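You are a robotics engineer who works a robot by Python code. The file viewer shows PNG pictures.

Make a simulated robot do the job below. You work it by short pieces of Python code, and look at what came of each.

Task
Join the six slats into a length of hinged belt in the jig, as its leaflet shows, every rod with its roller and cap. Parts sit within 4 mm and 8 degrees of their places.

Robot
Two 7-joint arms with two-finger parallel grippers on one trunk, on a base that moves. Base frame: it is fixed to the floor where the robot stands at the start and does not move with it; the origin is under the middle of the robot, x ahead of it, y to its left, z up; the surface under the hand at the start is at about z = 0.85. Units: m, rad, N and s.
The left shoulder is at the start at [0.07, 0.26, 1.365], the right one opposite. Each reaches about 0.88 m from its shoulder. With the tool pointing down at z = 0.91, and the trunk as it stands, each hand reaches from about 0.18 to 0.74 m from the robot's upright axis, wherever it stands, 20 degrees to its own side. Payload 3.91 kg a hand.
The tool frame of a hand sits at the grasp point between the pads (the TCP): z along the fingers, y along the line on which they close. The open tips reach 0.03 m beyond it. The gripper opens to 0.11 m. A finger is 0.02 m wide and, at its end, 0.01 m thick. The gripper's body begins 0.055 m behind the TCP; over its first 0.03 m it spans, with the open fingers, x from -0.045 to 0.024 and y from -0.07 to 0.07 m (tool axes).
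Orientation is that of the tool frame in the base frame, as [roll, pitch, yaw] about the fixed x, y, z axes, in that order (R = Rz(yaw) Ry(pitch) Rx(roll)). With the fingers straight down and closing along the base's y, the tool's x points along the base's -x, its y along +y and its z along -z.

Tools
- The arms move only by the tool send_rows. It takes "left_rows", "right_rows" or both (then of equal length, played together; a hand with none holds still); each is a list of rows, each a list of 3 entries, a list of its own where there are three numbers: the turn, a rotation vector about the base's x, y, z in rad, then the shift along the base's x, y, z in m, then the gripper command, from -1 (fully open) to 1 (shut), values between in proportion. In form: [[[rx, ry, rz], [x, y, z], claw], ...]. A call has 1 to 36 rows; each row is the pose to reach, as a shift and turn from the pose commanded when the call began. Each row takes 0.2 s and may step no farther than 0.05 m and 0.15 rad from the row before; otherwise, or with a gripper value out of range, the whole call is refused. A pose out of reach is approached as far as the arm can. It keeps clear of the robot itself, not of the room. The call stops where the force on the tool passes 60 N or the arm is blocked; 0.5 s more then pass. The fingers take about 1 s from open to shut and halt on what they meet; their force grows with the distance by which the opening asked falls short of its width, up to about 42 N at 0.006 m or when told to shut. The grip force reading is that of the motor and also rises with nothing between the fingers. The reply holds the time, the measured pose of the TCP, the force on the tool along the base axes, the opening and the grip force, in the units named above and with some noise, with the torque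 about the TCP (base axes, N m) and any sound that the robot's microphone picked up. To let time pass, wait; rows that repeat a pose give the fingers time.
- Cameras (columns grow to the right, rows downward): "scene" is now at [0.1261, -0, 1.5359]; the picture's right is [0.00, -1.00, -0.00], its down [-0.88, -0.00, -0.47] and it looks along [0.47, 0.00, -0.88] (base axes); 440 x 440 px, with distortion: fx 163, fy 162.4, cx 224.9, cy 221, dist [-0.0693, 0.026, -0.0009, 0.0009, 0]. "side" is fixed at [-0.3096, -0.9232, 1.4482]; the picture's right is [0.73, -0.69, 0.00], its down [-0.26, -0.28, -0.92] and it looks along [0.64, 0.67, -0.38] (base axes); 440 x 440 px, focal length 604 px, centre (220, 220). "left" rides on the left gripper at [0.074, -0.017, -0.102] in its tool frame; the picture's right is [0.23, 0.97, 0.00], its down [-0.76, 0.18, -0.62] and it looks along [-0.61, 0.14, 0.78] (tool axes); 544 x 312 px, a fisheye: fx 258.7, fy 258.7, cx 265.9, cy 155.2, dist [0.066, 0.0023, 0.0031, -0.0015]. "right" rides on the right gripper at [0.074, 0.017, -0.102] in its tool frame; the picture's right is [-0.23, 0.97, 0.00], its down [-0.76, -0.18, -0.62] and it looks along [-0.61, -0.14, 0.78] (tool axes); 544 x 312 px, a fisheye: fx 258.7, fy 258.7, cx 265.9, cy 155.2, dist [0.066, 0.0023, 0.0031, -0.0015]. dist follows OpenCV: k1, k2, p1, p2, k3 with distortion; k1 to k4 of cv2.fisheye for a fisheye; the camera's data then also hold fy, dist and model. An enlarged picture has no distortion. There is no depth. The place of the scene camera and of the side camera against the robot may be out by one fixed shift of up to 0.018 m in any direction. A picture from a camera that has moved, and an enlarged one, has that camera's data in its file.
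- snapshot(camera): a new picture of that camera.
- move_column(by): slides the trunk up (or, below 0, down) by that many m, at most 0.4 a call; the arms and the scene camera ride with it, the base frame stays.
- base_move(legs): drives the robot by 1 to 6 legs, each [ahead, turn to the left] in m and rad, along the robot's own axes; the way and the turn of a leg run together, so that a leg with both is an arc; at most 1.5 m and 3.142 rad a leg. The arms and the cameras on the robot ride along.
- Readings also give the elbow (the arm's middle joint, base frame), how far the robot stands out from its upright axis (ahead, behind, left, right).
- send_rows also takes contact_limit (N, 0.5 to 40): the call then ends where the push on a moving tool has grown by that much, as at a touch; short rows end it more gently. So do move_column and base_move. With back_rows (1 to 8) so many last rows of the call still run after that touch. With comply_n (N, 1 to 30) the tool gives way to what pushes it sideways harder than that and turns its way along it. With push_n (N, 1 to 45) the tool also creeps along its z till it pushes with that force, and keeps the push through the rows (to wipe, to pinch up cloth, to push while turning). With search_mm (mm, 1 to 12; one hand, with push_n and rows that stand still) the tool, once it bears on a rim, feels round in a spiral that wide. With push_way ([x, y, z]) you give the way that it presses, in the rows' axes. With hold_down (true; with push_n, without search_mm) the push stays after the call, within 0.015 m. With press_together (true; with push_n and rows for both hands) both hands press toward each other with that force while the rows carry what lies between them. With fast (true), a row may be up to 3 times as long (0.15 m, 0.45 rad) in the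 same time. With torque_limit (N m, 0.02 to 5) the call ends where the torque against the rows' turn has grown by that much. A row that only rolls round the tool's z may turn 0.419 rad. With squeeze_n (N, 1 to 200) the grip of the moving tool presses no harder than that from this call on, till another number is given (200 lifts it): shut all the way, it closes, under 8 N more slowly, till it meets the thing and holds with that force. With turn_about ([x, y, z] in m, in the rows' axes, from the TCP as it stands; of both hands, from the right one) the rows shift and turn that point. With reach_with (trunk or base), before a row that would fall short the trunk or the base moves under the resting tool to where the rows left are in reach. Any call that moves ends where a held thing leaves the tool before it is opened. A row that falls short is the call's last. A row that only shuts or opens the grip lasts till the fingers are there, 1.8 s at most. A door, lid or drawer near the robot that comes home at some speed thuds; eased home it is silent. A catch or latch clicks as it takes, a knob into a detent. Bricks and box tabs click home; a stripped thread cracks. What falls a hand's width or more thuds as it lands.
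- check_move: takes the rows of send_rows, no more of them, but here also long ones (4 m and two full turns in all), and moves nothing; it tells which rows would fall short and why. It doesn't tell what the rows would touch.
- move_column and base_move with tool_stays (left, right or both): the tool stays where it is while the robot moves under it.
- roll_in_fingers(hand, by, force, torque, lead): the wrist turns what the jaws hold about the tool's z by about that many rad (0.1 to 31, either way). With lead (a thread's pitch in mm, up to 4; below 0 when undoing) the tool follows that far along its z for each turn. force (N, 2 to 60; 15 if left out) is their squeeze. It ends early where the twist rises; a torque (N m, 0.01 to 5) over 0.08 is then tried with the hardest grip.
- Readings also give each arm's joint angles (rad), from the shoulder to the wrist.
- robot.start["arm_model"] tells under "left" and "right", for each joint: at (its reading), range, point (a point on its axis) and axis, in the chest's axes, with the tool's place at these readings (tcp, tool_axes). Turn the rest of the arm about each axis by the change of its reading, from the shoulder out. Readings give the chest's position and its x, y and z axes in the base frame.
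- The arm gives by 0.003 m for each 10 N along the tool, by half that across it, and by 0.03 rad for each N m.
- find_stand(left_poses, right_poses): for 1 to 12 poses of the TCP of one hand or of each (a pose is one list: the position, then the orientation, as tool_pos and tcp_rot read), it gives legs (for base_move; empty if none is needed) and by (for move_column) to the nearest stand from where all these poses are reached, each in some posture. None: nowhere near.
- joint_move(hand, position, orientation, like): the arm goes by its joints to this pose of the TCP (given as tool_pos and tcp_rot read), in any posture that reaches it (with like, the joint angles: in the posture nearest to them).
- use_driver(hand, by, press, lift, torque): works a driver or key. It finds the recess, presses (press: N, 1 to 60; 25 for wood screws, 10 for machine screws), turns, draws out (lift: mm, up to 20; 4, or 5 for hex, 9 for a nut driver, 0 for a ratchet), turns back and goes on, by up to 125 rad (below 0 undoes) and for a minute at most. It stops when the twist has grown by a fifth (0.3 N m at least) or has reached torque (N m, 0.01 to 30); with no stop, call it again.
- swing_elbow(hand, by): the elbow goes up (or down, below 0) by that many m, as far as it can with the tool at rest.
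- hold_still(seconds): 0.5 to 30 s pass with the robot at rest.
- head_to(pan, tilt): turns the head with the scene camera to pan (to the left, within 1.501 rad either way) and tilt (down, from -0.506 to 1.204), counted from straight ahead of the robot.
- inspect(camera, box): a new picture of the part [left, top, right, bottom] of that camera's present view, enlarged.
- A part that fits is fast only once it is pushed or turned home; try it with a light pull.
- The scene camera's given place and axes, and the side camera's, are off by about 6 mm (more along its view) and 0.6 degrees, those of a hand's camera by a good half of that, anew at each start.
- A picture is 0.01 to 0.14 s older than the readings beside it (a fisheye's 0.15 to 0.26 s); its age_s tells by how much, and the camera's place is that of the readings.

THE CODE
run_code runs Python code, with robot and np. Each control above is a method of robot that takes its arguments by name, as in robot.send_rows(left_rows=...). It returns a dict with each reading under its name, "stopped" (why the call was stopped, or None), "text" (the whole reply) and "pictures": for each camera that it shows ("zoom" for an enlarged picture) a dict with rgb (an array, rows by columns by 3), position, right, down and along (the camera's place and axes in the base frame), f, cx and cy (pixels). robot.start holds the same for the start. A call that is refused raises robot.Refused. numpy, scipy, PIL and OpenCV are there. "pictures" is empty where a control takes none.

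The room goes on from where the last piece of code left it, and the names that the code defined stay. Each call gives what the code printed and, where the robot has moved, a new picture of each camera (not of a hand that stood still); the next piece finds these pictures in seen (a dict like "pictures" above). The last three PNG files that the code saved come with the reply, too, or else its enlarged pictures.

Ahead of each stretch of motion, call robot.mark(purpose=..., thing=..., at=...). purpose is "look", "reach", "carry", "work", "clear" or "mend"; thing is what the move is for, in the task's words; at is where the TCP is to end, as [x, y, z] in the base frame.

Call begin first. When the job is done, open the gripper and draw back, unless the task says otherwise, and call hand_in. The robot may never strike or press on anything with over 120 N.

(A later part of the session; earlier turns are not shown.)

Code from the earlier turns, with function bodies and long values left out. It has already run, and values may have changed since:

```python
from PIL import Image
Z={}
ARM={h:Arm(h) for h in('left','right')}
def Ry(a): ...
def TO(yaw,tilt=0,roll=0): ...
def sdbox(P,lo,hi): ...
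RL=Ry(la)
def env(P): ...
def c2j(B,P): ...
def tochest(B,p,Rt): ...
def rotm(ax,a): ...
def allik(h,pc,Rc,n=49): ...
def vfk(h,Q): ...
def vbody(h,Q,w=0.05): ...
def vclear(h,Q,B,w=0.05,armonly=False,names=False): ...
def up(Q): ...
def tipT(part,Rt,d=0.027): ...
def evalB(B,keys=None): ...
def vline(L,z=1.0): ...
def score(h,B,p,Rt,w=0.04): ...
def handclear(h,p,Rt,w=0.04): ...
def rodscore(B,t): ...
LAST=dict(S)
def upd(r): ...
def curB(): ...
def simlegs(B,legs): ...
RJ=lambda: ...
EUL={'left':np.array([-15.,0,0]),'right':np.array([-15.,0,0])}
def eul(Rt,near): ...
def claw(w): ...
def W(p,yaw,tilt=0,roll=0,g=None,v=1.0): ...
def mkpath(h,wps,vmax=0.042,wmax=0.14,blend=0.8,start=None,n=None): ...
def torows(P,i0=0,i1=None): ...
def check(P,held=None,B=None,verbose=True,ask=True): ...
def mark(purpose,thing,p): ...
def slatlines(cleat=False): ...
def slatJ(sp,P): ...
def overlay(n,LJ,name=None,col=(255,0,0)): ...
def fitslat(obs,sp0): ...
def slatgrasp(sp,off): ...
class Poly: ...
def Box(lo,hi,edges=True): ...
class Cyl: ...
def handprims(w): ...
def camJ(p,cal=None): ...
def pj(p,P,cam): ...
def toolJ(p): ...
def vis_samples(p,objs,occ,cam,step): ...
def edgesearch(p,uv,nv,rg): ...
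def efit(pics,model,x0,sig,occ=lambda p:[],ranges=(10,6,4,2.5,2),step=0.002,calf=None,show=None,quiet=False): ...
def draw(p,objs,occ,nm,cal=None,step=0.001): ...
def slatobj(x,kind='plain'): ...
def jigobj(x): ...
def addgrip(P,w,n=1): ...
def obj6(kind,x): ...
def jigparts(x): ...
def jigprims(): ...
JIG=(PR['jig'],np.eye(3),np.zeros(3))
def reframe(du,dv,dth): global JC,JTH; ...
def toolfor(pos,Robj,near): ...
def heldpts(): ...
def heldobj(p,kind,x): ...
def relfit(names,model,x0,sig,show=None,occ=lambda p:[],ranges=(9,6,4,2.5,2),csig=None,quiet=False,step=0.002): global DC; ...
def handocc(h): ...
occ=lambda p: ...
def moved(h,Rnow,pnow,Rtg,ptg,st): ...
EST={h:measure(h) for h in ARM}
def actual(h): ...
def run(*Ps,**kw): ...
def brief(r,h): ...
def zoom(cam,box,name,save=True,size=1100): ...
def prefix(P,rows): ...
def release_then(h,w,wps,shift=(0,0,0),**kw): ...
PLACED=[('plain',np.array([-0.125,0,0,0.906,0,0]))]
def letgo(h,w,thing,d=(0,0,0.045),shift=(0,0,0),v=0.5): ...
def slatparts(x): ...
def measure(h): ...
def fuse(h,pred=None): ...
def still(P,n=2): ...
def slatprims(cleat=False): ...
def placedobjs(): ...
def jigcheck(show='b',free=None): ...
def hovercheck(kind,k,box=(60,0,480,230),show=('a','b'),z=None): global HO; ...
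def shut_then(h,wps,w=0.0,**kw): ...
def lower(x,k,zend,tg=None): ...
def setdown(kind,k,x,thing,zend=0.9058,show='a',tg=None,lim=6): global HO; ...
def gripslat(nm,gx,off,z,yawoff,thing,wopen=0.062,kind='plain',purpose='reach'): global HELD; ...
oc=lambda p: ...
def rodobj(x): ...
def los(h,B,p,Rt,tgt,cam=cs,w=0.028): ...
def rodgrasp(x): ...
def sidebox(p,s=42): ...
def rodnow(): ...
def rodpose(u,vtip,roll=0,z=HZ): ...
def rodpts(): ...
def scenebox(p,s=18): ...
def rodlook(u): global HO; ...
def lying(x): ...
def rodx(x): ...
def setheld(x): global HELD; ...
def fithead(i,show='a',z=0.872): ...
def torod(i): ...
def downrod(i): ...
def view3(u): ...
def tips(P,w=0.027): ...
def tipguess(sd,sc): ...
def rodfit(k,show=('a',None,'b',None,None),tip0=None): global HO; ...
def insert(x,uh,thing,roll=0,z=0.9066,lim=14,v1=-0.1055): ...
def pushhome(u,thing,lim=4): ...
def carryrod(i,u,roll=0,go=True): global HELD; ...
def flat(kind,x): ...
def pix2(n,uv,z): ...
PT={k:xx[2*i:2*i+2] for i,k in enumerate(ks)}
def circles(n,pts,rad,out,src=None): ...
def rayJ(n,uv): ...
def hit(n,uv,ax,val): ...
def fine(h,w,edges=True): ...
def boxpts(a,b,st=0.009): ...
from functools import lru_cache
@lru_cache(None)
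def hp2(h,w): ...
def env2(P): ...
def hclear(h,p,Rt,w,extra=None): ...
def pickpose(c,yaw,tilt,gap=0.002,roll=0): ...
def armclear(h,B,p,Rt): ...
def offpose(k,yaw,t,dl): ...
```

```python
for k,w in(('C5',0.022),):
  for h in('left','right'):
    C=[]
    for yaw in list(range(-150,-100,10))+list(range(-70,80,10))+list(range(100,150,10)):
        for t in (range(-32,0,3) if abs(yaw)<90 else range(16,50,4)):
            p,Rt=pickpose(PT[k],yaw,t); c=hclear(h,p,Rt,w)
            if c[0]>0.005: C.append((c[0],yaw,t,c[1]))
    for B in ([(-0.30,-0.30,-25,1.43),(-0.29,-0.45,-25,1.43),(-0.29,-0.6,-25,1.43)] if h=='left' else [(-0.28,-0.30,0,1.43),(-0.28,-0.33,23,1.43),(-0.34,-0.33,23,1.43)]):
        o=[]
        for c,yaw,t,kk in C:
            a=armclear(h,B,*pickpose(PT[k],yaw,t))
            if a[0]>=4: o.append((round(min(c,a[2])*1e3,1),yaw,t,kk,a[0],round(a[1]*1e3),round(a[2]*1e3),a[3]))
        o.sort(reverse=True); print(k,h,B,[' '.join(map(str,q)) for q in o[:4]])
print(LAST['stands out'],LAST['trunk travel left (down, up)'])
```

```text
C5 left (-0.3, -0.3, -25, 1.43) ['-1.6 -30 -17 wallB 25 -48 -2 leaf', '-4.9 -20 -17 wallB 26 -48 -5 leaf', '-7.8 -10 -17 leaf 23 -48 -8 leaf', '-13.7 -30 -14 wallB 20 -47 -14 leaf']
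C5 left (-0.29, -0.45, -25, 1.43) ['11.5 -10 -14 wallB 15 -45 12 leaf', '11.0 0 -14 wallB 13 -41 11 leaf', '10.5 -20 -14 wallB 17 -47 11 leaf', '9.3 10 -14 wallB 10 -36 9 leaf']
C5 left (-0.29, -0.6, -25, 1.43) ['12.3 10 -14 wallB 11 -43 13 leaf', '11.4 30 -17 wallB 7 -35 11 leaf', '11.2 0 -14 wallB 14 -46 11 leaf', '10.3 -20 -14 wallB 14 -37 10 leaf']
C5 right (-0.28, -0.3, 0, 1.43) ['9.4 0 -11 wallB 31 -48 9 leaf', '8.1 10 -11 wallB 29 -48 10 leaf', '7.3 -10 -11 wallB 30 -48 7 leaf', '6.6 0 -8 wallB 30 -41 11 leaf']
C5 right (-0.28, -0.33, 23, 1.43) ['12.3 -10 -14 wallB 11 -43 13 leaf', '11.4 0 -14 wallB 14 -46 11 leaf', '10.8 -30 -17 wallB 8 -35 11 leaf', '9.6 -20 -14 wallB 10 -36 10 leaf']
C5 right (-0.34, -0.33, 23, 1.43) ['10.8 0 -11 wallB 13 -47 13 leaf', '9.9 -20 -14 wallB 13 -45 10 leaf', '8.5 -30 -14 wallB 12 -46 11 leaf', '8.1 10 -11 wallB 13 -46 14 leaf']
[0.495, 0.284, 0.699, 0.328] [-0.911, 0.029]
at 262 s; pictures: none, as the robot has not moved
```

```python
import time
def env2(P):
    Q=(P-[0.1085,0,0.853])@RL; tri_=np.maximum(np.maximum(-Q[:,0],(P[:,0]-0.291)*0.96+(P[:,2]-0.853)*0.279),0.85-P[:,2])
    rib=lambda v:np.where(tri_>0,np.hypot(tri_,np.maximum(np.abs(P[:,1]-v)-0.004,0)),np.abs(P[:,1]-v)-0.004)
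    return {'wallL':0.511-P[:,1],'wallB':0.407-P[:,0],'leaf':sdbox(Q,[0,-0.686,0],[0.006,-0.262,0.303]),'rib':np.minimum(rib(-0.349),rib(-0.6))}
def jigsd(X): return np.minimum(np.minimum(sdbox(X,[-0.162,-0.113,0.85],[0.162,0.113,0.921]),sdbox(X,[-0.145,-0.1,0.85],[0.145,0.1,0.929])),sdbox(X,[-0.17,-0.125,0.85],[0.17,0.125,0.861]))
def others(k,gone=()): return {j:(PT[j],0.014 if j[0]=='R' else 0.0075,0.012 if j[0]=='R' else 0.014) for j in PT if j!=k and j not in gone and np.linalg.norm(PT[j]-PT[k])<0.25}
RS=['R1','R2','R3','R4','R5']
CAND={}
for k in PT:
    w=0.036 if k[0]=='R' else 0.024; L=[]; ex=others(k,RS if k[0]=='C' else ())
    if k[1]=='5':
        for yaw in(90,95,100):
            for t in(48,52,56):
                for dl in((0.005,0.01,0.013) if k=='R5' else (0.012,0.016,0.02)):
                    p,Rt=offpose(k,yaw,t,dl); c=hclear('left',p,Rt,round(w-0.002+2*dl,3))
                    if c[0]>0.004: L.append((c[0],(yaw,t,dl),p,Rt))
    else:
        for yaw in range(-180,180,15):
            for t in(35,45,55):
                p,Rt=pickpose(PT[k],yaw,t); c=hclear('left',p,Rt,w,ex)[0]; H=hp2('left',w); c=min(c,(jigsd(p+H[:,:3]@Rt.T)-H[:,3]).min())
                if c>0.012: L.append((c,(yaw,t),p,Rt))
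    CAND[k]=('left',L)
for i,u in enumerate((-0.1,0,0.1)):
    L=[]
    for ph_ in(-30,-15,0,15,30):
        Rt=Ry(np.radians(ph_))@TO(-90,-45); L.append((0.05,(ph_,),np.array([u,0.125,0.9066])-Rt@[-0.0103,0,0.03],Rt))
    CAND['P%d'%i]=('left',L); L=[]
    for az in(-60,-40,-20,0,20,40):
        for t in(0,20,35,50,65):
            if t==0 and az: continue
            Rt=TO(270+az,t); L.append((0.05,(az,t),np.array([u,-0.118,0.903])-Rt@[0,0,0.03],Rt))
    CAND['B%d'%i]=('right',L)
print({k:len(v[1]) for k,v in CAND.items()})
def bestfor(k,B,cap=0.03):
    h,L=CAND[k]; best=(-1,None,0,'')
    for c,par,p,Rt in L:
        if min(c,cap)<=best[0]-1e-4: continue
        a=armclear(h,B,p,Rt)
        if a[0]>=7:
            s=min(c,a[1],cap)+1e-5*a[0]
            if s>best[0]: best=(s,par,a[0],a[3] if a[1]<c else 'hand')
    return best
t0=time.time()
for B in[(-0.30,-0.30,-25,1.36),(-0.30,-0.30,-15,1.36),(-0.30,-0.25,-15,1.34),(-0.30,-0.22,-25,1.36),(-0.32,-0.26,-20,1.32)]:
    print(B,' | '.join('%s %.0f %s n%d'%((k,b[0]*1e3)+b[1:3]) for k in CAND for b in[bestfor(k,B)]))
print(time.time()-t0)
```

```text
{'R2': 43, 'R3': 34, 'R4': 15, 'C3': 29, 'C4': 21, 'C2': 44, 'R5': 14, 'C5': 18, 'R1': 34, 'C1': 42, 'P0': 5, 'B0': 25, 'P1': 5, 'B1': 25, 'P2': 5, 'B2': 25}
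(-0.3, -0.3, -25, 1.36) R2 30 (-180, 35) n15 | R3 30 (-150, 35) n14 | R4 30 (-180, 35) n22 | C3 30 (-180, 35) n16 | C4 30 (-150, 45) n12 | C2 30 (15, 35) n10 | R5 7 (90, 56, 0.013) n26 | C5 9 (95, 56, 0.02) n24 | R1 17 (-30, 55) n11 | C1 30 (-30, 35) n14 | P0 30 (0,) n11 | B0 30 (-60, 65) n13 | P1 30 (-30,) n10 | B1 30 (-40, 65) n11 | P2 30 (-30,) n15 | B2 30 (-40, 65) n10
(-0.3, -0.3, -15, 1.36) R2 30 (-180, 35) n13 | R3 30 (-150, 35) n10 | R4 30 (-180, 35) n19 | C3 30 (-180, 35) n19 | C4 30 (-150, 45) n10 | C2 30 (30, 35) n11 | R5 8 (90, 48, 0.013) n22 | C5 7 (95, 56, 0.016) n22 | R1 20 (-30, 45) n9 | C1 30 (-60, 45) n10 | P0 30 (-15,) n13 | B0 30 (-60, 65) n10 | P1 30 (-30,) n12 | B1 30 (-40, 65) n10 | P2 30 (0,) n12 | B2 30 (-60, 50) n14
(-0.3, -0.25, -15, 1.34) R2 30 (-180, 35) n11 | R3 30 (-150, 35) n7 | R4 30 (-180, 35) n16 | C3 30 (-180, 35) n13 | C4 30 (-150, 45) n8 | C2 30 (30, 35) n10 | R5 8 (90, 48, 0.013) n22 | C5 7 (95, 56, 0.016) n19 | R1 26 (-15, 35) n10 | C1 30 (-30, 35) n12 | P0 30 (-15,) n13 | B0 30 (-60, 65) n13 | P1 30 (-30,) n11 | B1 30 (-40, 65) n12 | P2 30 (-30,) n11 | B2 30 (-60, 50) n18
(-0.3, -0.22, -25, 1.36) R2 30 (165, 35) n13 | R3 30 (-150, 35) n8 | R4 30 (-180, 35) n14 | C3 30 (-180, 35) n13 | C4 30 (-120, 35) n11 | C2 30 (15, 35) n11 | R5 8 (90, 48, 0.013) n22 | C5 9 (95, 56, 0.02) n22 | R1 26 (-15, 35) n15 | C1 30 (-30, 35) n16 | P0 30 (15,) n10 | B0 30 (-60, 65) n17 | P1 30 (0,) n16 | B1 30 (-40, 65) n17 | P2 30 (-15,) n15 | B2 30 (-60, 35) n10
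(-0.32, -0.26, -20, 1.32) R2 30 (-180, 35) n16 | R3 30 (-150, 35) n12 | R4 30 (-180, 35) n16 | C3 30 (-180, 35) n10 | C4 30 (-150, 45) n8 | C2 30 (45, 35) n11 | R5 7 (90, 48, 0.013) n24 | C5 7 (95, 56, 0.02) n23 | R1 26 (-15, 35) n16 | C1 30 (-30, 35) n16 | P0 30 (-15,) n15 | B0 30 (0, 50) n27 | P1 30 (-30,) n17 | B1 30 (-20, 35) n16 | P2 30 (-30,) n30 | B2 30 (-60, 50) n17
2.5829646587371826
at 262 s; pictures: none, as the robot has not moved
```

```python
def okset(k,B,nmin=8,cmin=0.02):
    h,L=CAND[k]; o={}
    for c,par,p,Rt in L:
        a=armclear(h,B,p,Rt)
        if a[0]>=nmin and a[1]>=cmin: o[par]=a[0]
    return o
for u in(-0.33,-0.305):
  v=-0.359+np.tan(np.radians(23))*(u+0.419)
  for th in(-15,-20,-25):
    for z in(1.29,1.32,1.35):
        B=(u,round(v,3),th,z)
        Ps=[okset('P%d'%i,B) for i in range(3)]; Bs=[okset('B%d'%i,B) for i in range(3)]
        pc={k[0]:min(p[k] for p in Ps) for k in Ps[0] if all(k in p for p in Ps)}; bc={k:min(p[k] for p in Bs) for k in Bs[0] if all(k in p for p in Bs)}
        print(B,'P',pc,'B',bc,' '.join('%s %.0f'%(k,bestfor(k,B)[0]*1e3) for k in('R1','C1','R3','R4','C4','R5','C5')))
```

```text
(-0.33, np.float64(-0.321), -15, 1.29) P {-30: 32, -15: 33, 0: 23, 15: 26, 30: 9} B {} R1 19 C1 30 R3 30 R4 30 C4 30 R5 7 C5 7
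(-0.33, np.float64(-0.321), -15, 1.32) P {-30: 19, -15: 16, 0: 22, 15: 14, 30: 13} B {(0, 50): 20} R1 20 C1 30 R3 30 R4 30 C4 30 R5 8 C5 5
(-0.33, np.float64(-0.321), -15, 1.35) P {0: 17, 15: 12, 30: 10} B {(-40, 65): 8, (-20, 65): 17, (0, 50): 18, (0, 65): 23} R1 27 C1 30 R3 30 R4 26 C4 30 R5 8 C5 -6
(-0.33, np.float64(-0.321), -20, 1.29) P {-30: 18, -15: 33, 0: 33, 15: 26, 30: 20} B {} R1 26 C1 30 R3 30 R4 30 C4 30 R5 8 C5 9
(-0.33, np.float64(-0.321), -20, 1.32) P {-30: 13, -15: 23, 0: 22, 15: 30, 30: 12} B {(0, 50): 13, (0, 65): 21} R1 19 C1 30 R3 30 R4 30 C4 30 R5 7 C5 7
(-0.33, np.float64(-0.321), -20, 1.35) P {-30: 10, -15: 11, 0: 11, 15: 17, 30: 12} B {(-40, 65): 9, (-20, 50): 10, (-20, 65): 16, (0, 50): 9, (0, 65): 19} R1 20 C1 30 R3 30 R4 26 C4 30 R5 8 C5 7
(-0.33, np.float64(-0.321), -25, 1.29) P {-30: 10, -15: 21, 0: 33, 15: 31, 30: 29} B {} R1 26 C1 30 R3 30 R4 30 C4 30 R5 7 C5 9
(-0.33, np.float64(-0.321), -25, 1.32) P {-30: 8, -15: 16, 0: 22, 15: 22, 30: 12} B {(0, 65): 9} R1 19 C1 30 R3 30 R4 30 C4 30 R5 7 C5 9
(-0.33, np.float64(-0.321), -25, 1.35) P {-15: 13, 0: 12, 15: 13, 30: 9} B {(-40, 65): 8, (-20, 65): 14} R1 20 C1 30 R3 30 R4 26 C4 30 R5 7 C5 7
(-0.305, np.float64(-0.311), -15, 1.29) P {-30: 21, -15: 33, 0: 26, 15: 31, 30: 9} B {} R1 26 C1 30 R3 30 R4 30 C4 30 R5 8 C5 9
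(-0.305, np.float64(-0.311), -15, 1.32) P {-30: 15, -15: 26, 0: 19, 15: 21, 30: 12} B {(0, 50): 22} R1 19 C1 30 R3 30 R4 30 C4 30 R5 8 C5 7
(-0.305, np.float64(-0.311), -15, 1.35) P {-30: 8, -15: 10, 0: 13, 15: 15, 30: 10} B {(-40, 65): 10, (-20, 65): 17, (0, 50): 21, (0, 65): 24} R1 20 C1 30 R3 30 R4 30 C4 30 R5 7 C5 7
(-0.305, np.float64(-0.311), -20, 1.29) P {-30: 12, -15: 31, 0: 33, 15: 28, 30: 28} B {} R1 26 C1 30 R3 30 R4 30 C4 21 R5 7 C5 9
(-0.305, np.float64(-0.311), -20, 1.32) P {-30: 9, -15: 18, 0: 33, 15: 22, 30: 11} B {(0, 50): 18} R1 26 C1 30 R3 30 R4 30 C4 30 R5 8 C5 9
(-0.305, np.float64(-0.311), -20, 1.35) P {-15: 14, 0: 15, 15: 17, 30: 11} B {(-40, 65): 10, (-20, 50): 8, (-20, 65): 18, (0, 50): 16, (0, 65): 23} R1 19 C1 30 R3 30 R4 30 C4 30 R5 7 C5 8
(-0.305, np.float64(-0.311), -25, 1.29) P {-15: 15, 0: 33, 15: 33, 30: 30} B {} R1 26 C1 30 R3 30 R4 30 C4 30 R5 8 C5 10
(-0.305, np.float64(-0.311), -25, 1.32) P {-15: 12, 0: 19, 15: 26, 30: 26} B {(0, 65): 20} R1 26 C1 30 R3 30 R4 30 C4 30 R5 7 C5 9
(-0.305, np.float64(-0.311), -25, 1.35) P {-15: 9, 0: 13, 15: 11} B {(-40, 65): 9, (-20, 50): 9, (-20, 65): 16, (0, 65): 17} R1 18 C1 30 R3 30 R4 30 C4 30 R5 8 C5 9
at 262 s; pictures: none, as the robot has not moved
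```

```python
BN=(-0.305,-0.311,-20,1.335)
def listk(k,B,cmin=0.012):
    h,L=CAND[k]; o=[]
    for c,par,p,Rt in L:
        a=armclear(h,B,p,Rt)
        if a[0]>=8 and a[1]>=min(cmin,c): Q=up(allik(h,*tochest(B,p,Rt))); o.append('%s h%.0f a%.0f n%d j7 %.1f..%.1f'%(par,c*1e3,a[1]*1e3,a[0],Q[:,6].min(),Q[:,6].max()))
    print(k,' | '.join(o))
for k in('R1','C1','R2','R3','R4','C2','C3','C4','P0','P2','B0','B2'): listk(k,BN)
listk('R5',BN,0.004); listk('C5',BN,0.004)
```

```text
R1 (-75, 35) h17 a52 n9 j7 2.9..2.9 | (-75, 45) h16 a54 n8 j7 2.8..2.8 | (-60, 35) h14 a57 n9 j7 3.0..3.0 | (-60, 45) h14 a52 n10 j7 2.8..2.9 | (-60, 55) h15 a51 n9 j7 2.7..2.8 | (-45, 45) h15 a71 n10 j7 2.9..3.0 | (-45, 55) h17 a58 n11 j7 2.8..2.9 | (-30, 55) h19 a23 n11 j7 2.9..3.0 | (0, 35) h16 a70 n16 j7 -3.0..-2.9
C1 (-75, 45) h35 a31 n8 j7 2.9..3.0 | (-60, 55) h19 a55 n10 j7 2.9..3.0 | (-30, 35) h41 a73 n14 j7 -3.0..-2.9 | (-15, 35) h37 a87 n15 j7 -2.9..-2.9 | (0, 35) h24 a73 n17 j7 -2.8..-2.8 | (0, 45) h24 a53 n17 j7 -3.0..-2.9
R2 (-180, 35) h36 a73 n9 j7 -2.6..-1.2 | (-180, 45) h35 a48 n15 j7 -2.8..-1.3 | (-180, 55) h19 a39 n14 j7 -2.8..-1.5 | (-165, 35) h43 a45 n10 j7 -2.4..-0.9 | (-165, 45) h35 a39 n11 j7 -2.4..-1.1 | (-120, 35) h40 a31 n9 j7 -1.9..-0.1 | (-120, 55) h19 a16 n11 j7 -1.4..-0.1 | (-75, 35) h30 a55 n8 j7 -0.1..0.8 | (-60, 35) h33 a25 n8 j7 -0.1..0.9 | (135, 35) h32 a45 n23 j7 -2.8..-1.6 | (135, 45) h31 a26 n17 j7 -2.5..-1.7 | (150, 35) h29 a70 n17 j7 -2.2..-1.4 | (150, 45) h30 a57 n14 j7 -2.2..-1.6 | (150, 55) h19 a39 n15 j7 -2.9..-1.7 | (165, 35) h31 a70 n14 j7 -2.8..-1.3 | (165, 45) h31 a70 n16 j7 -3.0..-1.4 | (165, 55) h19 a65 n14 j7 -3.0..-1.6
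R3 (-180, 35) h16 a13 n14 j7 -2.8..-1.0 | (-180, 45) h16 a13 n13 j7 -2.9..-1.2 | (-180, 55) h16 a13 n12 j7 -2.9..-1.4 | (-165, 35) h23 a44 n15 j7 -2.6..-0.7 | (-165, 45) h27 a52 n15 j7 -2.8..-1.0 | (-165, 55) h19 a58 n15 j7 -3.0..-1.3 | (-150, 35) h33 a70 n8 j7 -2.1..-0.7 | (-150, 45) h34 a64 n11 j7 -2.4..-0.7 | (-150, 55) h19 a45 n9 j7 -2.5..-1.0 | (-120, 35) h22 a56 n8 j7 -2.1..-0.3 | (-105, 35) h22 a71 n10 j7 -1.8..0.1 | (-105, 45) h22 a39 n9 j7 -2.2..0.1 | (-90, 55) h15 a68 n8 j7 -0.8..0.6 | (-75, 45) h23 a83 n8 j7 -0.5..0.7 | (-75, 55) h15 a68 n9 j7 -0.6..0.7
R4 (-180, 35) h31 a88 n22 j7 -2.4..-0.7 | (-180, 45) h27 a90 n18 j7 -2.2..-0.9 | (-180, 55) h17 a65 n13 j7 -2.1..-1.2 | (-165, 35) h26 a108 n15 j7 -2.0..-0.7 | (-165, 45) h21 a94 n13 j7 -1.8..-0.7 | (-165, 55) h14 a65 n10 j7 -1.8..-0.9 | (-150, 35) h21 a96 n10 j7 -1.6..-0.6
C2 (15, 35) h47 a80 n8 j7 1.8..2.1 | (30, 35) h49 a94 n9 j7 1.9..2.3 | (45, 35) h49 a115 n12 j7 2.1..2.6 | (45, 45) h35 a86 n8 j7 2.0..2.4 | (60, 35) h49 a121 n14 j7 2.3..2.9 | (60, 45) h35 a95 n16 j7 2.1..3.0 | (60, 55) h19 a69 n17 j7 -3.0..3.0 | (75, 35) h49 a110 n13 j7 2.5..3.0 | (75, 45) h35 a96 n20 j7 -3.0..3.0 | (75, 55) h19 a68 n19 j7 -3.0..3.0 | (90, 45) h35 a83 n26 j7 -3.0..3.0 | (90, 55) h19 a67 n24 j7 -3.0..3.0 | (105, 35) h49 a92 n12 j7 -2.6..3.0 | (105, 45) h35 a96 n9 j7 -2.5..-2.2 | (105, 55) h19 a67 n28 j7 -3.0..3.0 | (120, 35) h49 a107 n18 j7 -3.0..-2.1 | (120, 55) h19 a59 n9 j7 -2.3..2.9 | (135, 35) h49 a96 n24 j7 -2.9..-1.9 | (135, 45) h35 a98 n15 j7 -3.0..-2.6 | (135, 55) h19 a71 n8 j7 -3.0..-2.7 | (150, 35) h49 a86 n20 j7 -2.6..-1.8 | (150, 45) h35 a97 n12 j7 -2.7..-2.3 | (150, 55) h19 a68 n9 j7 -2.7..-2.5 | (165, 35) h47 a96 n12 j7 -2.3..-1.7
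C3 (-180, 35) h46 a87 n17 j7 -1.9..-0.9 | (-180, 45) h35 a81 n14 j7 -2.6..-1.1 | (-180, 55) h19 a65 n13 j7 -2.8..-1.3 | (-165, 35) h49 a111 n10 j7 -1.6..-0.9 | (-165, 45) h35 a73 n13 j7 -2.5..-0.8 | (-165, 55) h19 a48 n12 j7 -2.6..-1.1 | (-150, 35) h49 a105 n9 j7 -2.0..-0.7 | (-120, 55) h19 a60 n8 j7 -1.4..-0.2 | (-105, 55) h19 a42 n20 j7 -1.8..0.4 | (-90, 45) h35 a37 n12 j7 -1.0..0.6 | (-90, 55) h19 a31 n9 j7 -0.7..0.6 | (165, 35) h44 a58 n23 j7 -2.5..-1.1 | (165, 45) h35 a49 n22 j7 -2.6..-1.3 | (165, 55) h19 a43 n19 j7 -2.5..-1.4
C4 (-165, 35) h17 a41 n18 j7 -1.8..-0.5 | (-165, 45) h21 a46 n14 j7 -2.5..-0.8 | (-165, 55) h19 a52 n13 j7 -2.8..-1.1 | (-150, 35) h28 a68 n12 j7 -2.2..-0.5 | (-150, 45) h35 a83 n10 j7 -2.3..-0.6 | (-150, 55) h19 a61 n11 j7 -2.5..-0.6 | (-135, 35) h37 a94 n8 j7 -1.1..-0.4 | (-105, 55) h19 a65 n8 j7 -1.3..-0.3 | (-90, 35) h38 a72 n9 j7 -1.1..0.4 | (-90, 45) h24 a72 n8 j7 -1.1..0.4 | (-90, 55) h13 a65 n18 j7 -1.6..0.6
P0 (-30,) h50 a122 n8 j7 -0.7..-0.6 | (-15,) h50 a124 n16 j7 -0.6..-0.3 | (0,) h50 a123 n31 j7 -0.4..0.3 | (15,) h50 a127 n33 j7 -0.2..0.5 | (30,) h50 a119 n18 j7 0.3..0.7
P2 (-30,) h50 a118 n17 j7 -0.6..-0.2 | (-15,) h50 a120 n33 j7 -0.4..0.5 | (0,) h50 a137 n20 j7 0.2..0.7 | (15,) h50 a133 n24 j7 0.0..0.9 | (30,) h50 a116 n14 j7 -0.1..0.5
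B0 (-60, 65) h50 a33 n10 j7 2.2..2.5 | (-40, 65) h50 a30 n16 j7 2.2..2.9 | (-20, 50) h50 a20 n9 j7 -2.7..2.6 | (-20, 65) h50 a30 n19 j7 -3.0..3.0 | (0, 50) h50 a37 n24 j7 -2.9..-1.8 | (0, 65) h50 a35 n26 j7 -3.0..-2.0 | (20, 35) h50 a34 n9 j7 -2.3..-2.0 | (20, 50) h50 a67 n21 j7 -2.7..-2.0 | (20, 65) h50 a55 n29 j7 -3.0..-2.0 | (40, 50) h50 a70 n13 j7 -2.8..-2.4 | (40, 65) h50 a58 n18 j7 -3.0..-2.3
B2 (-60, 50) h50 a50 n12 j7 -2.7..-1.6 | (-40, 65) h50 a45 n9 j7 -2.9..3.0 | (-20, 50) h50 a82 n12 j7 -2.7..-1.6 | (-20, 65) h50 a40 n20 j7 -2.9..3.0 | (0, 50) h50 a34 n16 j7 -2.8..-1.8 | (0, 65) h50 a21 n23 j7 -2.9..-1.7
R5 (90, 48, 0.01) h7 a4 n25 j7 -2.9..-1.6 | (90, 48, 0.013) h10 a7 n25 j7 -2.9..-1.6 | (90, 52, 0.01) h7 a4 n26 j7 -2.9..-1.6 | (90, 52, 0.013) h10 a7 n27 j7 -3.0..-1.6 | (90, 56, 0.01) h7 a4 n27 j7 -3.0..-1.6 | (90, 56, 0.013) h10 a7 n27 j7 -3.0..-1.6 | (95, 48, 0.005) h6 a13 n25 j7 -3.0..-1.5 | (95, 48, 0.01) h6 a18 n25 j7 -2.9..-1.5 | (95, 52, 0.005) h6 a14 n26 j7 -2.9..-1.5 | (95, 52, 0.01) h7 a19 n27 j7 -3.0..-1.5 | (95, 56, 0.005) h7 a14 n27 j7 -3.0..-1.5 | (95, 56, 0.01) h7 a19 n27 j7 -3.0..-1.6 | (95, 56, 0.013) h4 a22 n27 j7 -3.0..-1.6 | (100, 52, 0.005) h4 a28 n25 j7 -2.9..-1.5
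C5 (95, 52, 0.016) h6 a7 n23 j7 -2.9..-1.5 | (95, 52, 0.02) h10 a4 n23 j7 -2.9..-1.5 | (95, 56, 0.016) h7 a12 n25 j7 -3.0..-1.4 | (95, 56, 0.02) h9 a9 n25 j7 -3.0..-1.4 | (100, 56, 0.012) h7 a4 n23 j7 -2.9..-1.4
at 262 s; pictures: none, as the robot has not moved
```

```python
for k in('R1','C1'):
    w=0.036 if k[0]=='R' else 0.024; L=[]; ex=others(k,RS if k[0]=='C' else ())
    for yaw in range(-180,180,15):
        for t in(-25,-35,-45):
            p,Rt=pickpose(PT[k],yaw,t); c=hclear('left',p,Rt,w,ex)[0]; H=hp2('left',w); c=min(c,(jigsd(p+H[:,:3]@Rt.T)-H[:,3]).min())
            if c>0.012: L.append((c,(yaw,t),p,Rt))
    CAND[k+'d']=('left',L); listk(k+'d',BN)
for i,u in enumerate((-0.1,0,0.1)):
    L=[]
    for t in(45,55,65):
      for ph_ in(-45,-30,-15,0,15,30,45):
        Rt=Ry(np.radians(ph_))@TO(90,t); L.append((0.05,(t,ph_),np.array([u,0.125,0.9066])-Rt@[0.0103,0,0.03],Rt))
    CAND['U%d'%i]=('left',L); listk('U%d'%i,BN)
print('present stand'); B0_=curB(); listk('R1',B0_); listk('P0',B0_)
```

```text
R1d (-180, -25) h16 a86 n16 j7 0.4..0.4 | (-180, -35) h16 a70 n16 j7 0.2..0.2 | (-180, -45) h16 a49 n17 j7 0.0..0.2 | (105, -25) h17 a39 n9 j7 -0.2..-0.2 | (105, -35) h17 a52 n9 j7 -0.3..-0.2 | (105, -45) h16 a54 n8 j7 -0.4..-0.3 | (120, -25) h14 a60 n11 j7 -0.1..-0.1 | (120, -35) h14 a57 n11 j7 -0.2..-0.1 | (120, -45) h14 a52 n10 j7 -0.3..-0.2 | (135, -25) h14 a77 n12 j7 0.0..0.0 | (135, -35) h14 a79 n12 j7 -0.1..-0.0 | (135, -45) h15 a71 n12 j7 -0.2..-0.1 | (150, -25) h20 a87 n13 j7 0.1..0.1 | (150, -35) h19 a87 n14 j7 -0.0..0.1 | (150, -45) h20 a54 n14 j7 -0.1..-0.0 | (165, -25) h26 a97 n14 j7 0.3..0.3 | (165, -35) h26 a72 n15 j7 0.1..0.2 | (165, -45) h27 a37 n15 j7 -0.1..0.1
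C1d (-180, -25) h24 a65 n16 j7 0.5..0.6 | (-180, -35) h24 a73 n17 j7 0.3..0.3 | (-180, -45) h24 a53 n17 j7 0.2..0.2 | (-75, -25) h13 a55 n9 j7 -0.2..0.0 | (105, -45) h28 a31 n8 j7 -0.2..-0.2 | (120, -25) h44 a19 n11 j7 0.1..0.1 | (120, -35) h44 a40 n11 j7 -0.0..0.0 | (120, -45) h28 a52 n11 j7 -0.1..-0.1 | (135, -25) h41 a37 n12 j7 0.2..0.2 | (135, -35) h41 a55 n13 j7 0.1..0.1 | (135, -45) h28 a54 n13 j7 -0.1..0.0 | (150, -25) h41 a50 n13 j7 0.3..0.4 | (150, -35) h41 a73 n14 j7 0.2..0.2 | (150, -45) h28 a74 n14 j7 0.0..0.1 | (165, -25) h35 a57 n14 j7 0.4..0.5 | (165, -35) h37 a87 n15 j7 0.3..0.3 | (165, -45) h28 a74 n16 j7 0.1..0.2
U0 (45, -30) h50 a122 n8 j7 2.4..2.6 | (45, -15) h50 a124 n16 j7 2.5..2.8 | (45, 0) h50 a123 n20 j7 -3.0..3.0 | (45, 15) h50 a127 n19 j7 -3.0..3.0 | (45, 30) h50 a119 n18 j7 -2.9..-2.4 | (55, -45) h50 a73 n9 j7 1.8..2.1 | (55, -30) h50 a92 n11 j7 2.1..2.4 | (55, -15) h50 a100 n11 j7 2.4..2.6 | (55, 0) h50 a101 n8 j7 2.6..2.8 | (55, 45) h50 a70 n15 j7 -3.0..-2.5 | (65, 30) h50 a58 n14 j7 -2.5..3.0 | (65, 45) h50 a43 n27 j7 -3.0..3.0
U1 (45, -45) h50 a96 n11 j7 2.3..2.6 | (45, -30) h50 a120 n19 j7 2.4..2.8 | (45, -15) h50 a121 n22 j7 -3.0..3.0 | (45, 0) h50 a124 n22 j7 -3.0..3.0 | (45, 15) h50 a134 n23 j7 -3.0..-2.4 | (45, 30) h50 a120 n16 j7 -2.8..-2.3 | (45, 45) h50 a92 n8 j7 -3.0..-2.7 | (55, -45) h50 a75 n12 j7 2.0..2.3 | (55, -30) h50 a94 n12 j7 2.3..2.6 | (55, -15) h50 a100 n11 j7 2.5..2.8 | (55, 0) h50 a104 n8 j7 -2.7..2.8 | (55, 15) h50 a104 n12 j7 -2.7..-2.3 | (55, 30) h50 a89 n13 j7 -3.0..3.0 | (55, 45) h50 a68 n15 j7 -3.0..3.0 | (65, 15) h50 a68 n26 j7 -3.0..3.0 | (65, 30) h50 a58 n27 j7 -3.0..3.0 | (65, 45) h50 a43 n28 j7 -3.0..3.0
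U2 (45, -45) h50 a95 n16 j7 2.3..2.6 | (45, -30) h50 a118 n17 j7 2.5..2.9 | (45, -15) h50 a120 n23 j7 -3.0..3.0 | (45, 0) h50 a137 n20 j7 -3.0..-2.4 | (45, 15) h50 a133 n20 j7 -3.0..-2.3 | (45, 30) h50 a118 n8 j7 -3.0..-2.7 | (55, -45) h50 a76 n8 j7 2.1..2.3 | (55, 15) h50 a103 n18 j7 -3.0..3.0 | (55, 30) h50 a88 n20 j7 -3.0..3.0 | (55, 45) h50 a70 n26 j7 -3.0..-1.6 | (65, -15) h50 a67 n26 j7 -3.0..3.0 | (65, 0) h50 a70 n27 j7 -3.0..3.0 | (65, 15) h50 a66 n27 j7 -3.0..3.0 | (65, 30) h50 a58 n26 j7 -3.0..3.0 | (65, 45) h50 a46 n25 j7 -3.0..-1.5
present stand
R1 (-180, 35) h16 a61 n21 j7 -2.4..2.3 | (-180, 55) h16 a56 n10 j7 2.6..3.0
P0 (-30,) h50 a115 n31 j7 -0.9..0.3 | (-15,) h50 a121 n27 j7 -0.7..0.4 | (0,) h50 a138 n23 j7 -0.6..0.5 | (15,) h50 a134 n13 j7 -0.1..0.5
at 262 s; pictures: none, as the robot has not moved
```

```python
def track(P,B=None,q=None):
    h=P['h']; B=B or curB(); q=np.array(LAST[h+'_joint angles']) if q is None else q; out=[]
    for y in P['Y']:
        Q=up(allik(h,*tochest(B,y[:3],TO(*y[3:6]))))
        if len(Q): q=Q[np.argmin(((Q-q)**2).sum(1))]
        out.append(q)
    return np.array(out)
def armarm(qL,qR,wl=0.04,wr=0.02):
    a,ra=vbody('left',np.atleast_2d(qL),wl); b,rb=vbody('right',np.atleast_2d(qR),wr)
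    return (np.linalg.norm(a[:,:,None]-b[:,None],axis=-1)-ra[:,None]-rb[None]).min((1,2))
pR=EST['right'][0]; pL=EST['left'][0]
PRr=mkpath('right',[W(pR+[0,-0.035,0.008],270,0,-10,v=0.6),W([-0.05,-0.28,1.02],290,10),W([-0.01,-0.40,1.11],313,25)],blend=0.7); n=len(PRr['Y'])+2
PRr=mkpath('right',[W(pR+[0,-0.035,0.008],270,0,-10,v=0.6),W([-0.05,-0.28,1.02],290,10),W([-0.01,-0.40,1.11],313,25)],blend=0.7,n=n)
PLl=mkpath('left',[W([-0.27,0.09,1.10],-135,0,g=0.036)],blend=0.7,n=n)
check(PRr); check(PLl); print(n)
qR=track(PRr)[-1]; qL=track(PLl)[-1]
legs=[[0.124,0],[0,np.radians(-43)]]; S_=simlegs(curB(),legs); print(np.round(S_[-1],3))
for h,q in(('left',qL),('right',qR)):
    cc=[(round(vclear(h,q[None],b,0.04,names=True)[0][0],3),vclear(h,q[None],b,0.04,names=True)[1][0],i) for i,b in enumerate(S_+[S_[-1][:3]+(1.335,)])]; print(h,min(cc),c2j(BN,vfk(h,q)['T']))
Q=up(allik('left',*tochest(BN,*pickpose(PT['R1'],-60,48)))); print(armarm(Q,np.tile(qR,(len(Q),1))))
```

```text
right rows 13 nmin (16, 0) arm best/track/worst [('0.159', 'jig', '0'), ('0.159', 'jig', '0'), ('0.145', 'rib', '8')] hand ('0.034', 'jig', '0') held ('9', '', '0') qend [ 1.62  0.85 -1.86  2.31 -0.97  0.06 -2.07] j7 -2.07..-1.15 | every row is in reach
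left rows 13 nmin (0, 11) arm best/track/worst [('0.17', 'wallL', '10'), ('0.16', 'wallL', '3'), ('0.16', 'wallL', '3')] hand ('0.209', 'jig', '0') held ('9', '', '0') qend [ 1.99  1.01 -2.42  2.51 -1.1  -0.25 -0.01] j7 -1.98..-0.01 | every row is in reach
13
[ -0.305  -0.31  -20.12    1.401]
left (np.float64(0.12), 'wallL', 19) [[ 0.1119 -0.0745  1.0268]]
right (np.float64(0.071), 'leaf', 19) [[-0.0333 -0.6202  1.0442]]
[0.1872 0.1867 0.1863 0.186  0.1857 0.1854 0.1852 0.185  0.1849 0.1848]
at 262 s; pictures: scene, side
```

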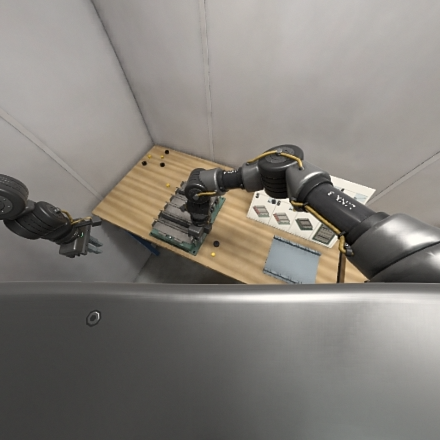

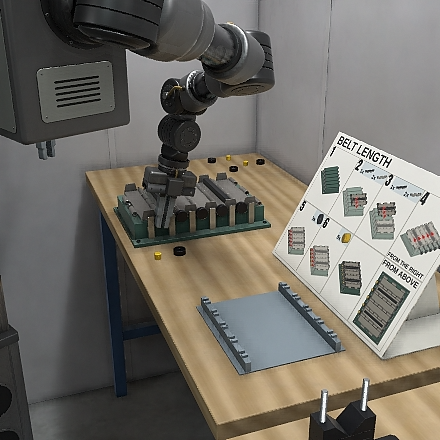

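```python
PRr=mkpath('right',[W(pR+[0,-0.035,0.008],270,0,-10,v=0.6),W([-0.055,-0.26,1.02],290,10),W([-0.025,-0.35,1.10],313,25)],blend=0.7,n=13)
PLl=mkpath('left',[W([-0.285,0.15,1.075],-135,0,g=0.036)],blend=0.7,n=13)
check(PRr); check(PLl)
mark('clear','rod 5',PRr['Y'][-1,:3]); r=run(PLl,PRr)
if not r['stopped']:
    S_=simlegs(curB(),legs)
    cc=min((vclear(h,np.array([LAST[h+'_joint angles']]),b,0.04)[0],h,i) for h in ARM for i,b in enumerate(S_+[S_[-1][:3]+(1.335,)])); print(cc)
    if cc[0]>0.04:
        mark('reach','rollers',[0.13,-0.03,1.01]); r=upd(robot.base_move(legs=[[0.124,0],[0,float(np.radians(-43))]])); print(r['stopped'],curB())
        if not r['stopped']: r=upd(robot.move_column(by=float(1.335-curB()[3]))); print(r['stopped'])
        for h in ARM: fuse(h); print(h,EST[h][0],EUL[h],LAST[h+'_joint angles'])
        print(curB())
```

```text
right rows 13 nmin (16, 0) arm best/track/worst [('0.159', 'jig', '0'), ('0.159', 'jig', '0'), ('0.145', 'rib', '8')] hand ('0.034', 'jig', '0') held ('9', '', '0') qend [ 1.56  0.69 -1.82  2.27 -0.97 -0.   -1.97] j7 -1.97..-1.15 | every row is in reach
left rows 13 nmin (12, 9) arm best/track/worst [('0.214', 'wallL', '2'), ('0.161', 'wallL', '3'), ('0.16', 'wallL', '7')] hand ('0.21', 'jig', '0') held ('9', '', '0') qend [ 1.95  1.2  -2.37  2.37 -1.16 -0.21 -0.12] j7 -1.99..-0.12 | every row is in reach
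 t=264.7 stop: None F [-0.5 -0.4 -0.5] T [ 0.03  0.03 -0.01] w 0.0359 gf 0.0 q [ 1.65  1.26 -1.98  2.37 -1.31 -0.22 -0.11] elb [-0.464  0.288  1.403] zc 1.404 []
  at [-0.286   0.1497  1.0737] [-134.89    0.11    0.09] innov [-1.  -0.3 -1.3  0.  -0.1  0.1] to go mm [1.  0.3 1.3]
 t=264.7 stop: None F [-0.5  0.1  0.1] T [ 0.05 -0.02  0.  ] w 0.0071 gf 0.1 q [ 1.57  0.7  -1.84  2.26 -0.96 -0.   -1.98] elb [ 0.118 -0.652  1.394] zc 1.404 []
  at [-0.0226 -0.3507  1.0998] [313.17  24.87   0.03] innov [ 2.4 -0.7 -0.2 -0.1 -0.1  0.2] to go mm [-2.4  0.7  0.2]
(np.float64(0.07810067436240034), 'right', 19)
None (np.float64(-0.30801131071748045), np.float64(-0.31019795914394405), np.float64(-19.690764178220164), np.float64(1.4034))
None
left [ 0.1358 -0.0267  1.007 ] [-177.5173    0.2292    0.0913] [1.641, 1.26, -1.963, 2.365, -1.319, -0.22, -0.117]
right [-0.0081 -0.5716  1.0308] [270.6609  24.7518   0.034 ] [1.56, 0.693, -1.836, 2.255, -0.963, -0.007, -1.984]
(np.float64(-0.30798256743044494), np.float64(-0.3097516701978), np.float64(-19.690764178220164), np.float64(1.3371))
at 270 s; pictures: scene, right, left, side
```

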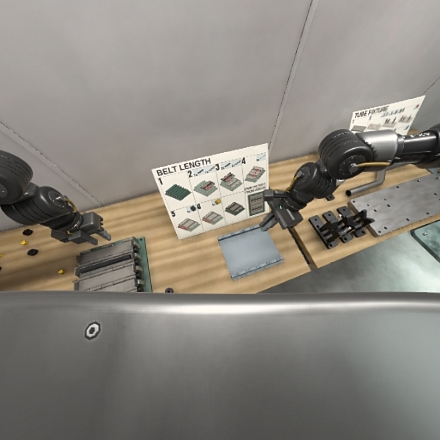

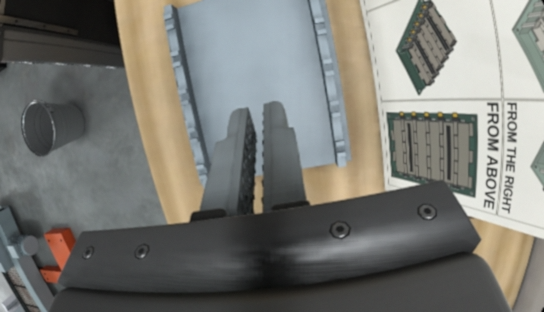

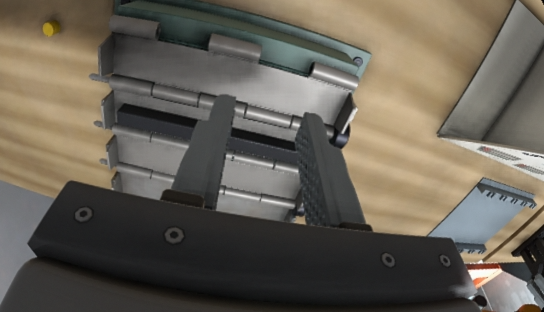

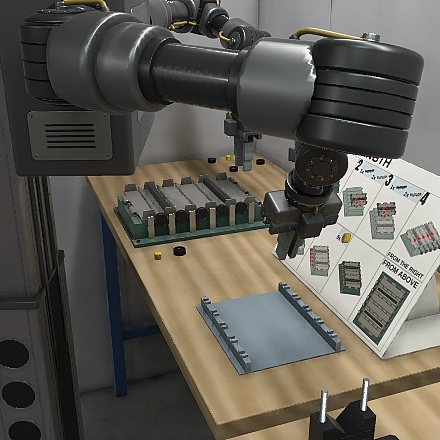

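```python
zoom('right',[380,100,485,205],'l1',False); Image.fromarray(np.rot90(Z['l1']['rgb'])).resize((1100,1100),Image.LANCZOS).save('a.png')
zoom('left',[80,0,380,230],'h1',False)
for a_,u_ in zip(sorted(PLACED,key=lambda a:a[1][0]),(-0.1255,-0.0753,-0.0256,0.0243,0.0748,0.1255)): a_[1][:]=[u_,0.0005,0,0.9066,0,0]
INRODS=[obj6('rod',[u_,-0.1002,0,0.9061,0,0]) for u_ in(-0.1004,-0.0504,-0.0006,0.0495,0.1001)]
xx=relfit(['h1'],lambda x,p:placedobjs()+[JIG]+INRODS,[0.],[1.],show=['b'],csig={'left':[.002]*3+[.005]*3})
pg,Rg=pickpose(PT['R1'],-60,48,gap=0.003); ph=pg+[0,0,0.025]-0.015*Rg[:,2]
P=still(mkpath('left',[W([0.06,-0.15,1.01],-125,15),W([-0.03,-0.225,0.975],-75,40),W(ph,-60,48,v=0.7)],blend=0.7)); check(P)
print(armarm(track(P),np.tile(LAST['right_joint angles'],(len(P['Y']),1))).min(), min((jigsd(y[:3]+hp2('left',0.036)[:,:3]@TO(*y[3:6]).T)-hp2('left',0.036)[:,3]).min() for y in P['Y']))
```

```text
rel [0.] dcam {'left': [1.4, -1.9, 1.1, -8.2, -2.1, -2.4]}
left rows 21 nmin (0, 3) arm best/track/worst [('0.07', 'chest', '10'), ('0.07', 'chest', '10'), ('0.061', 'leaf', '17')] hand ('0.072', 'table', '18') held ('9', '', '0') qend [ 1.48 -0.18 -2.5   2.03 -0.91  0.38  2.93] j7 -0.04..2.93 | left hand would fall short: row 4, 5, 6, 7, 8, 9, 10, 11, 12, 13, 14, 15, 16, 17, 18 (row 4: joint 3, 4 at its end (1 is at the shoulder); short by 0.015 m and 0.105 rad; another posture of the arm reaches the last pose; with reach_with the robot looks for a place from which the rows are in reach)
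0.08180192662221239 0.047933859721174976
at 270 s; pictures: scene, side, a.png, b.png
```

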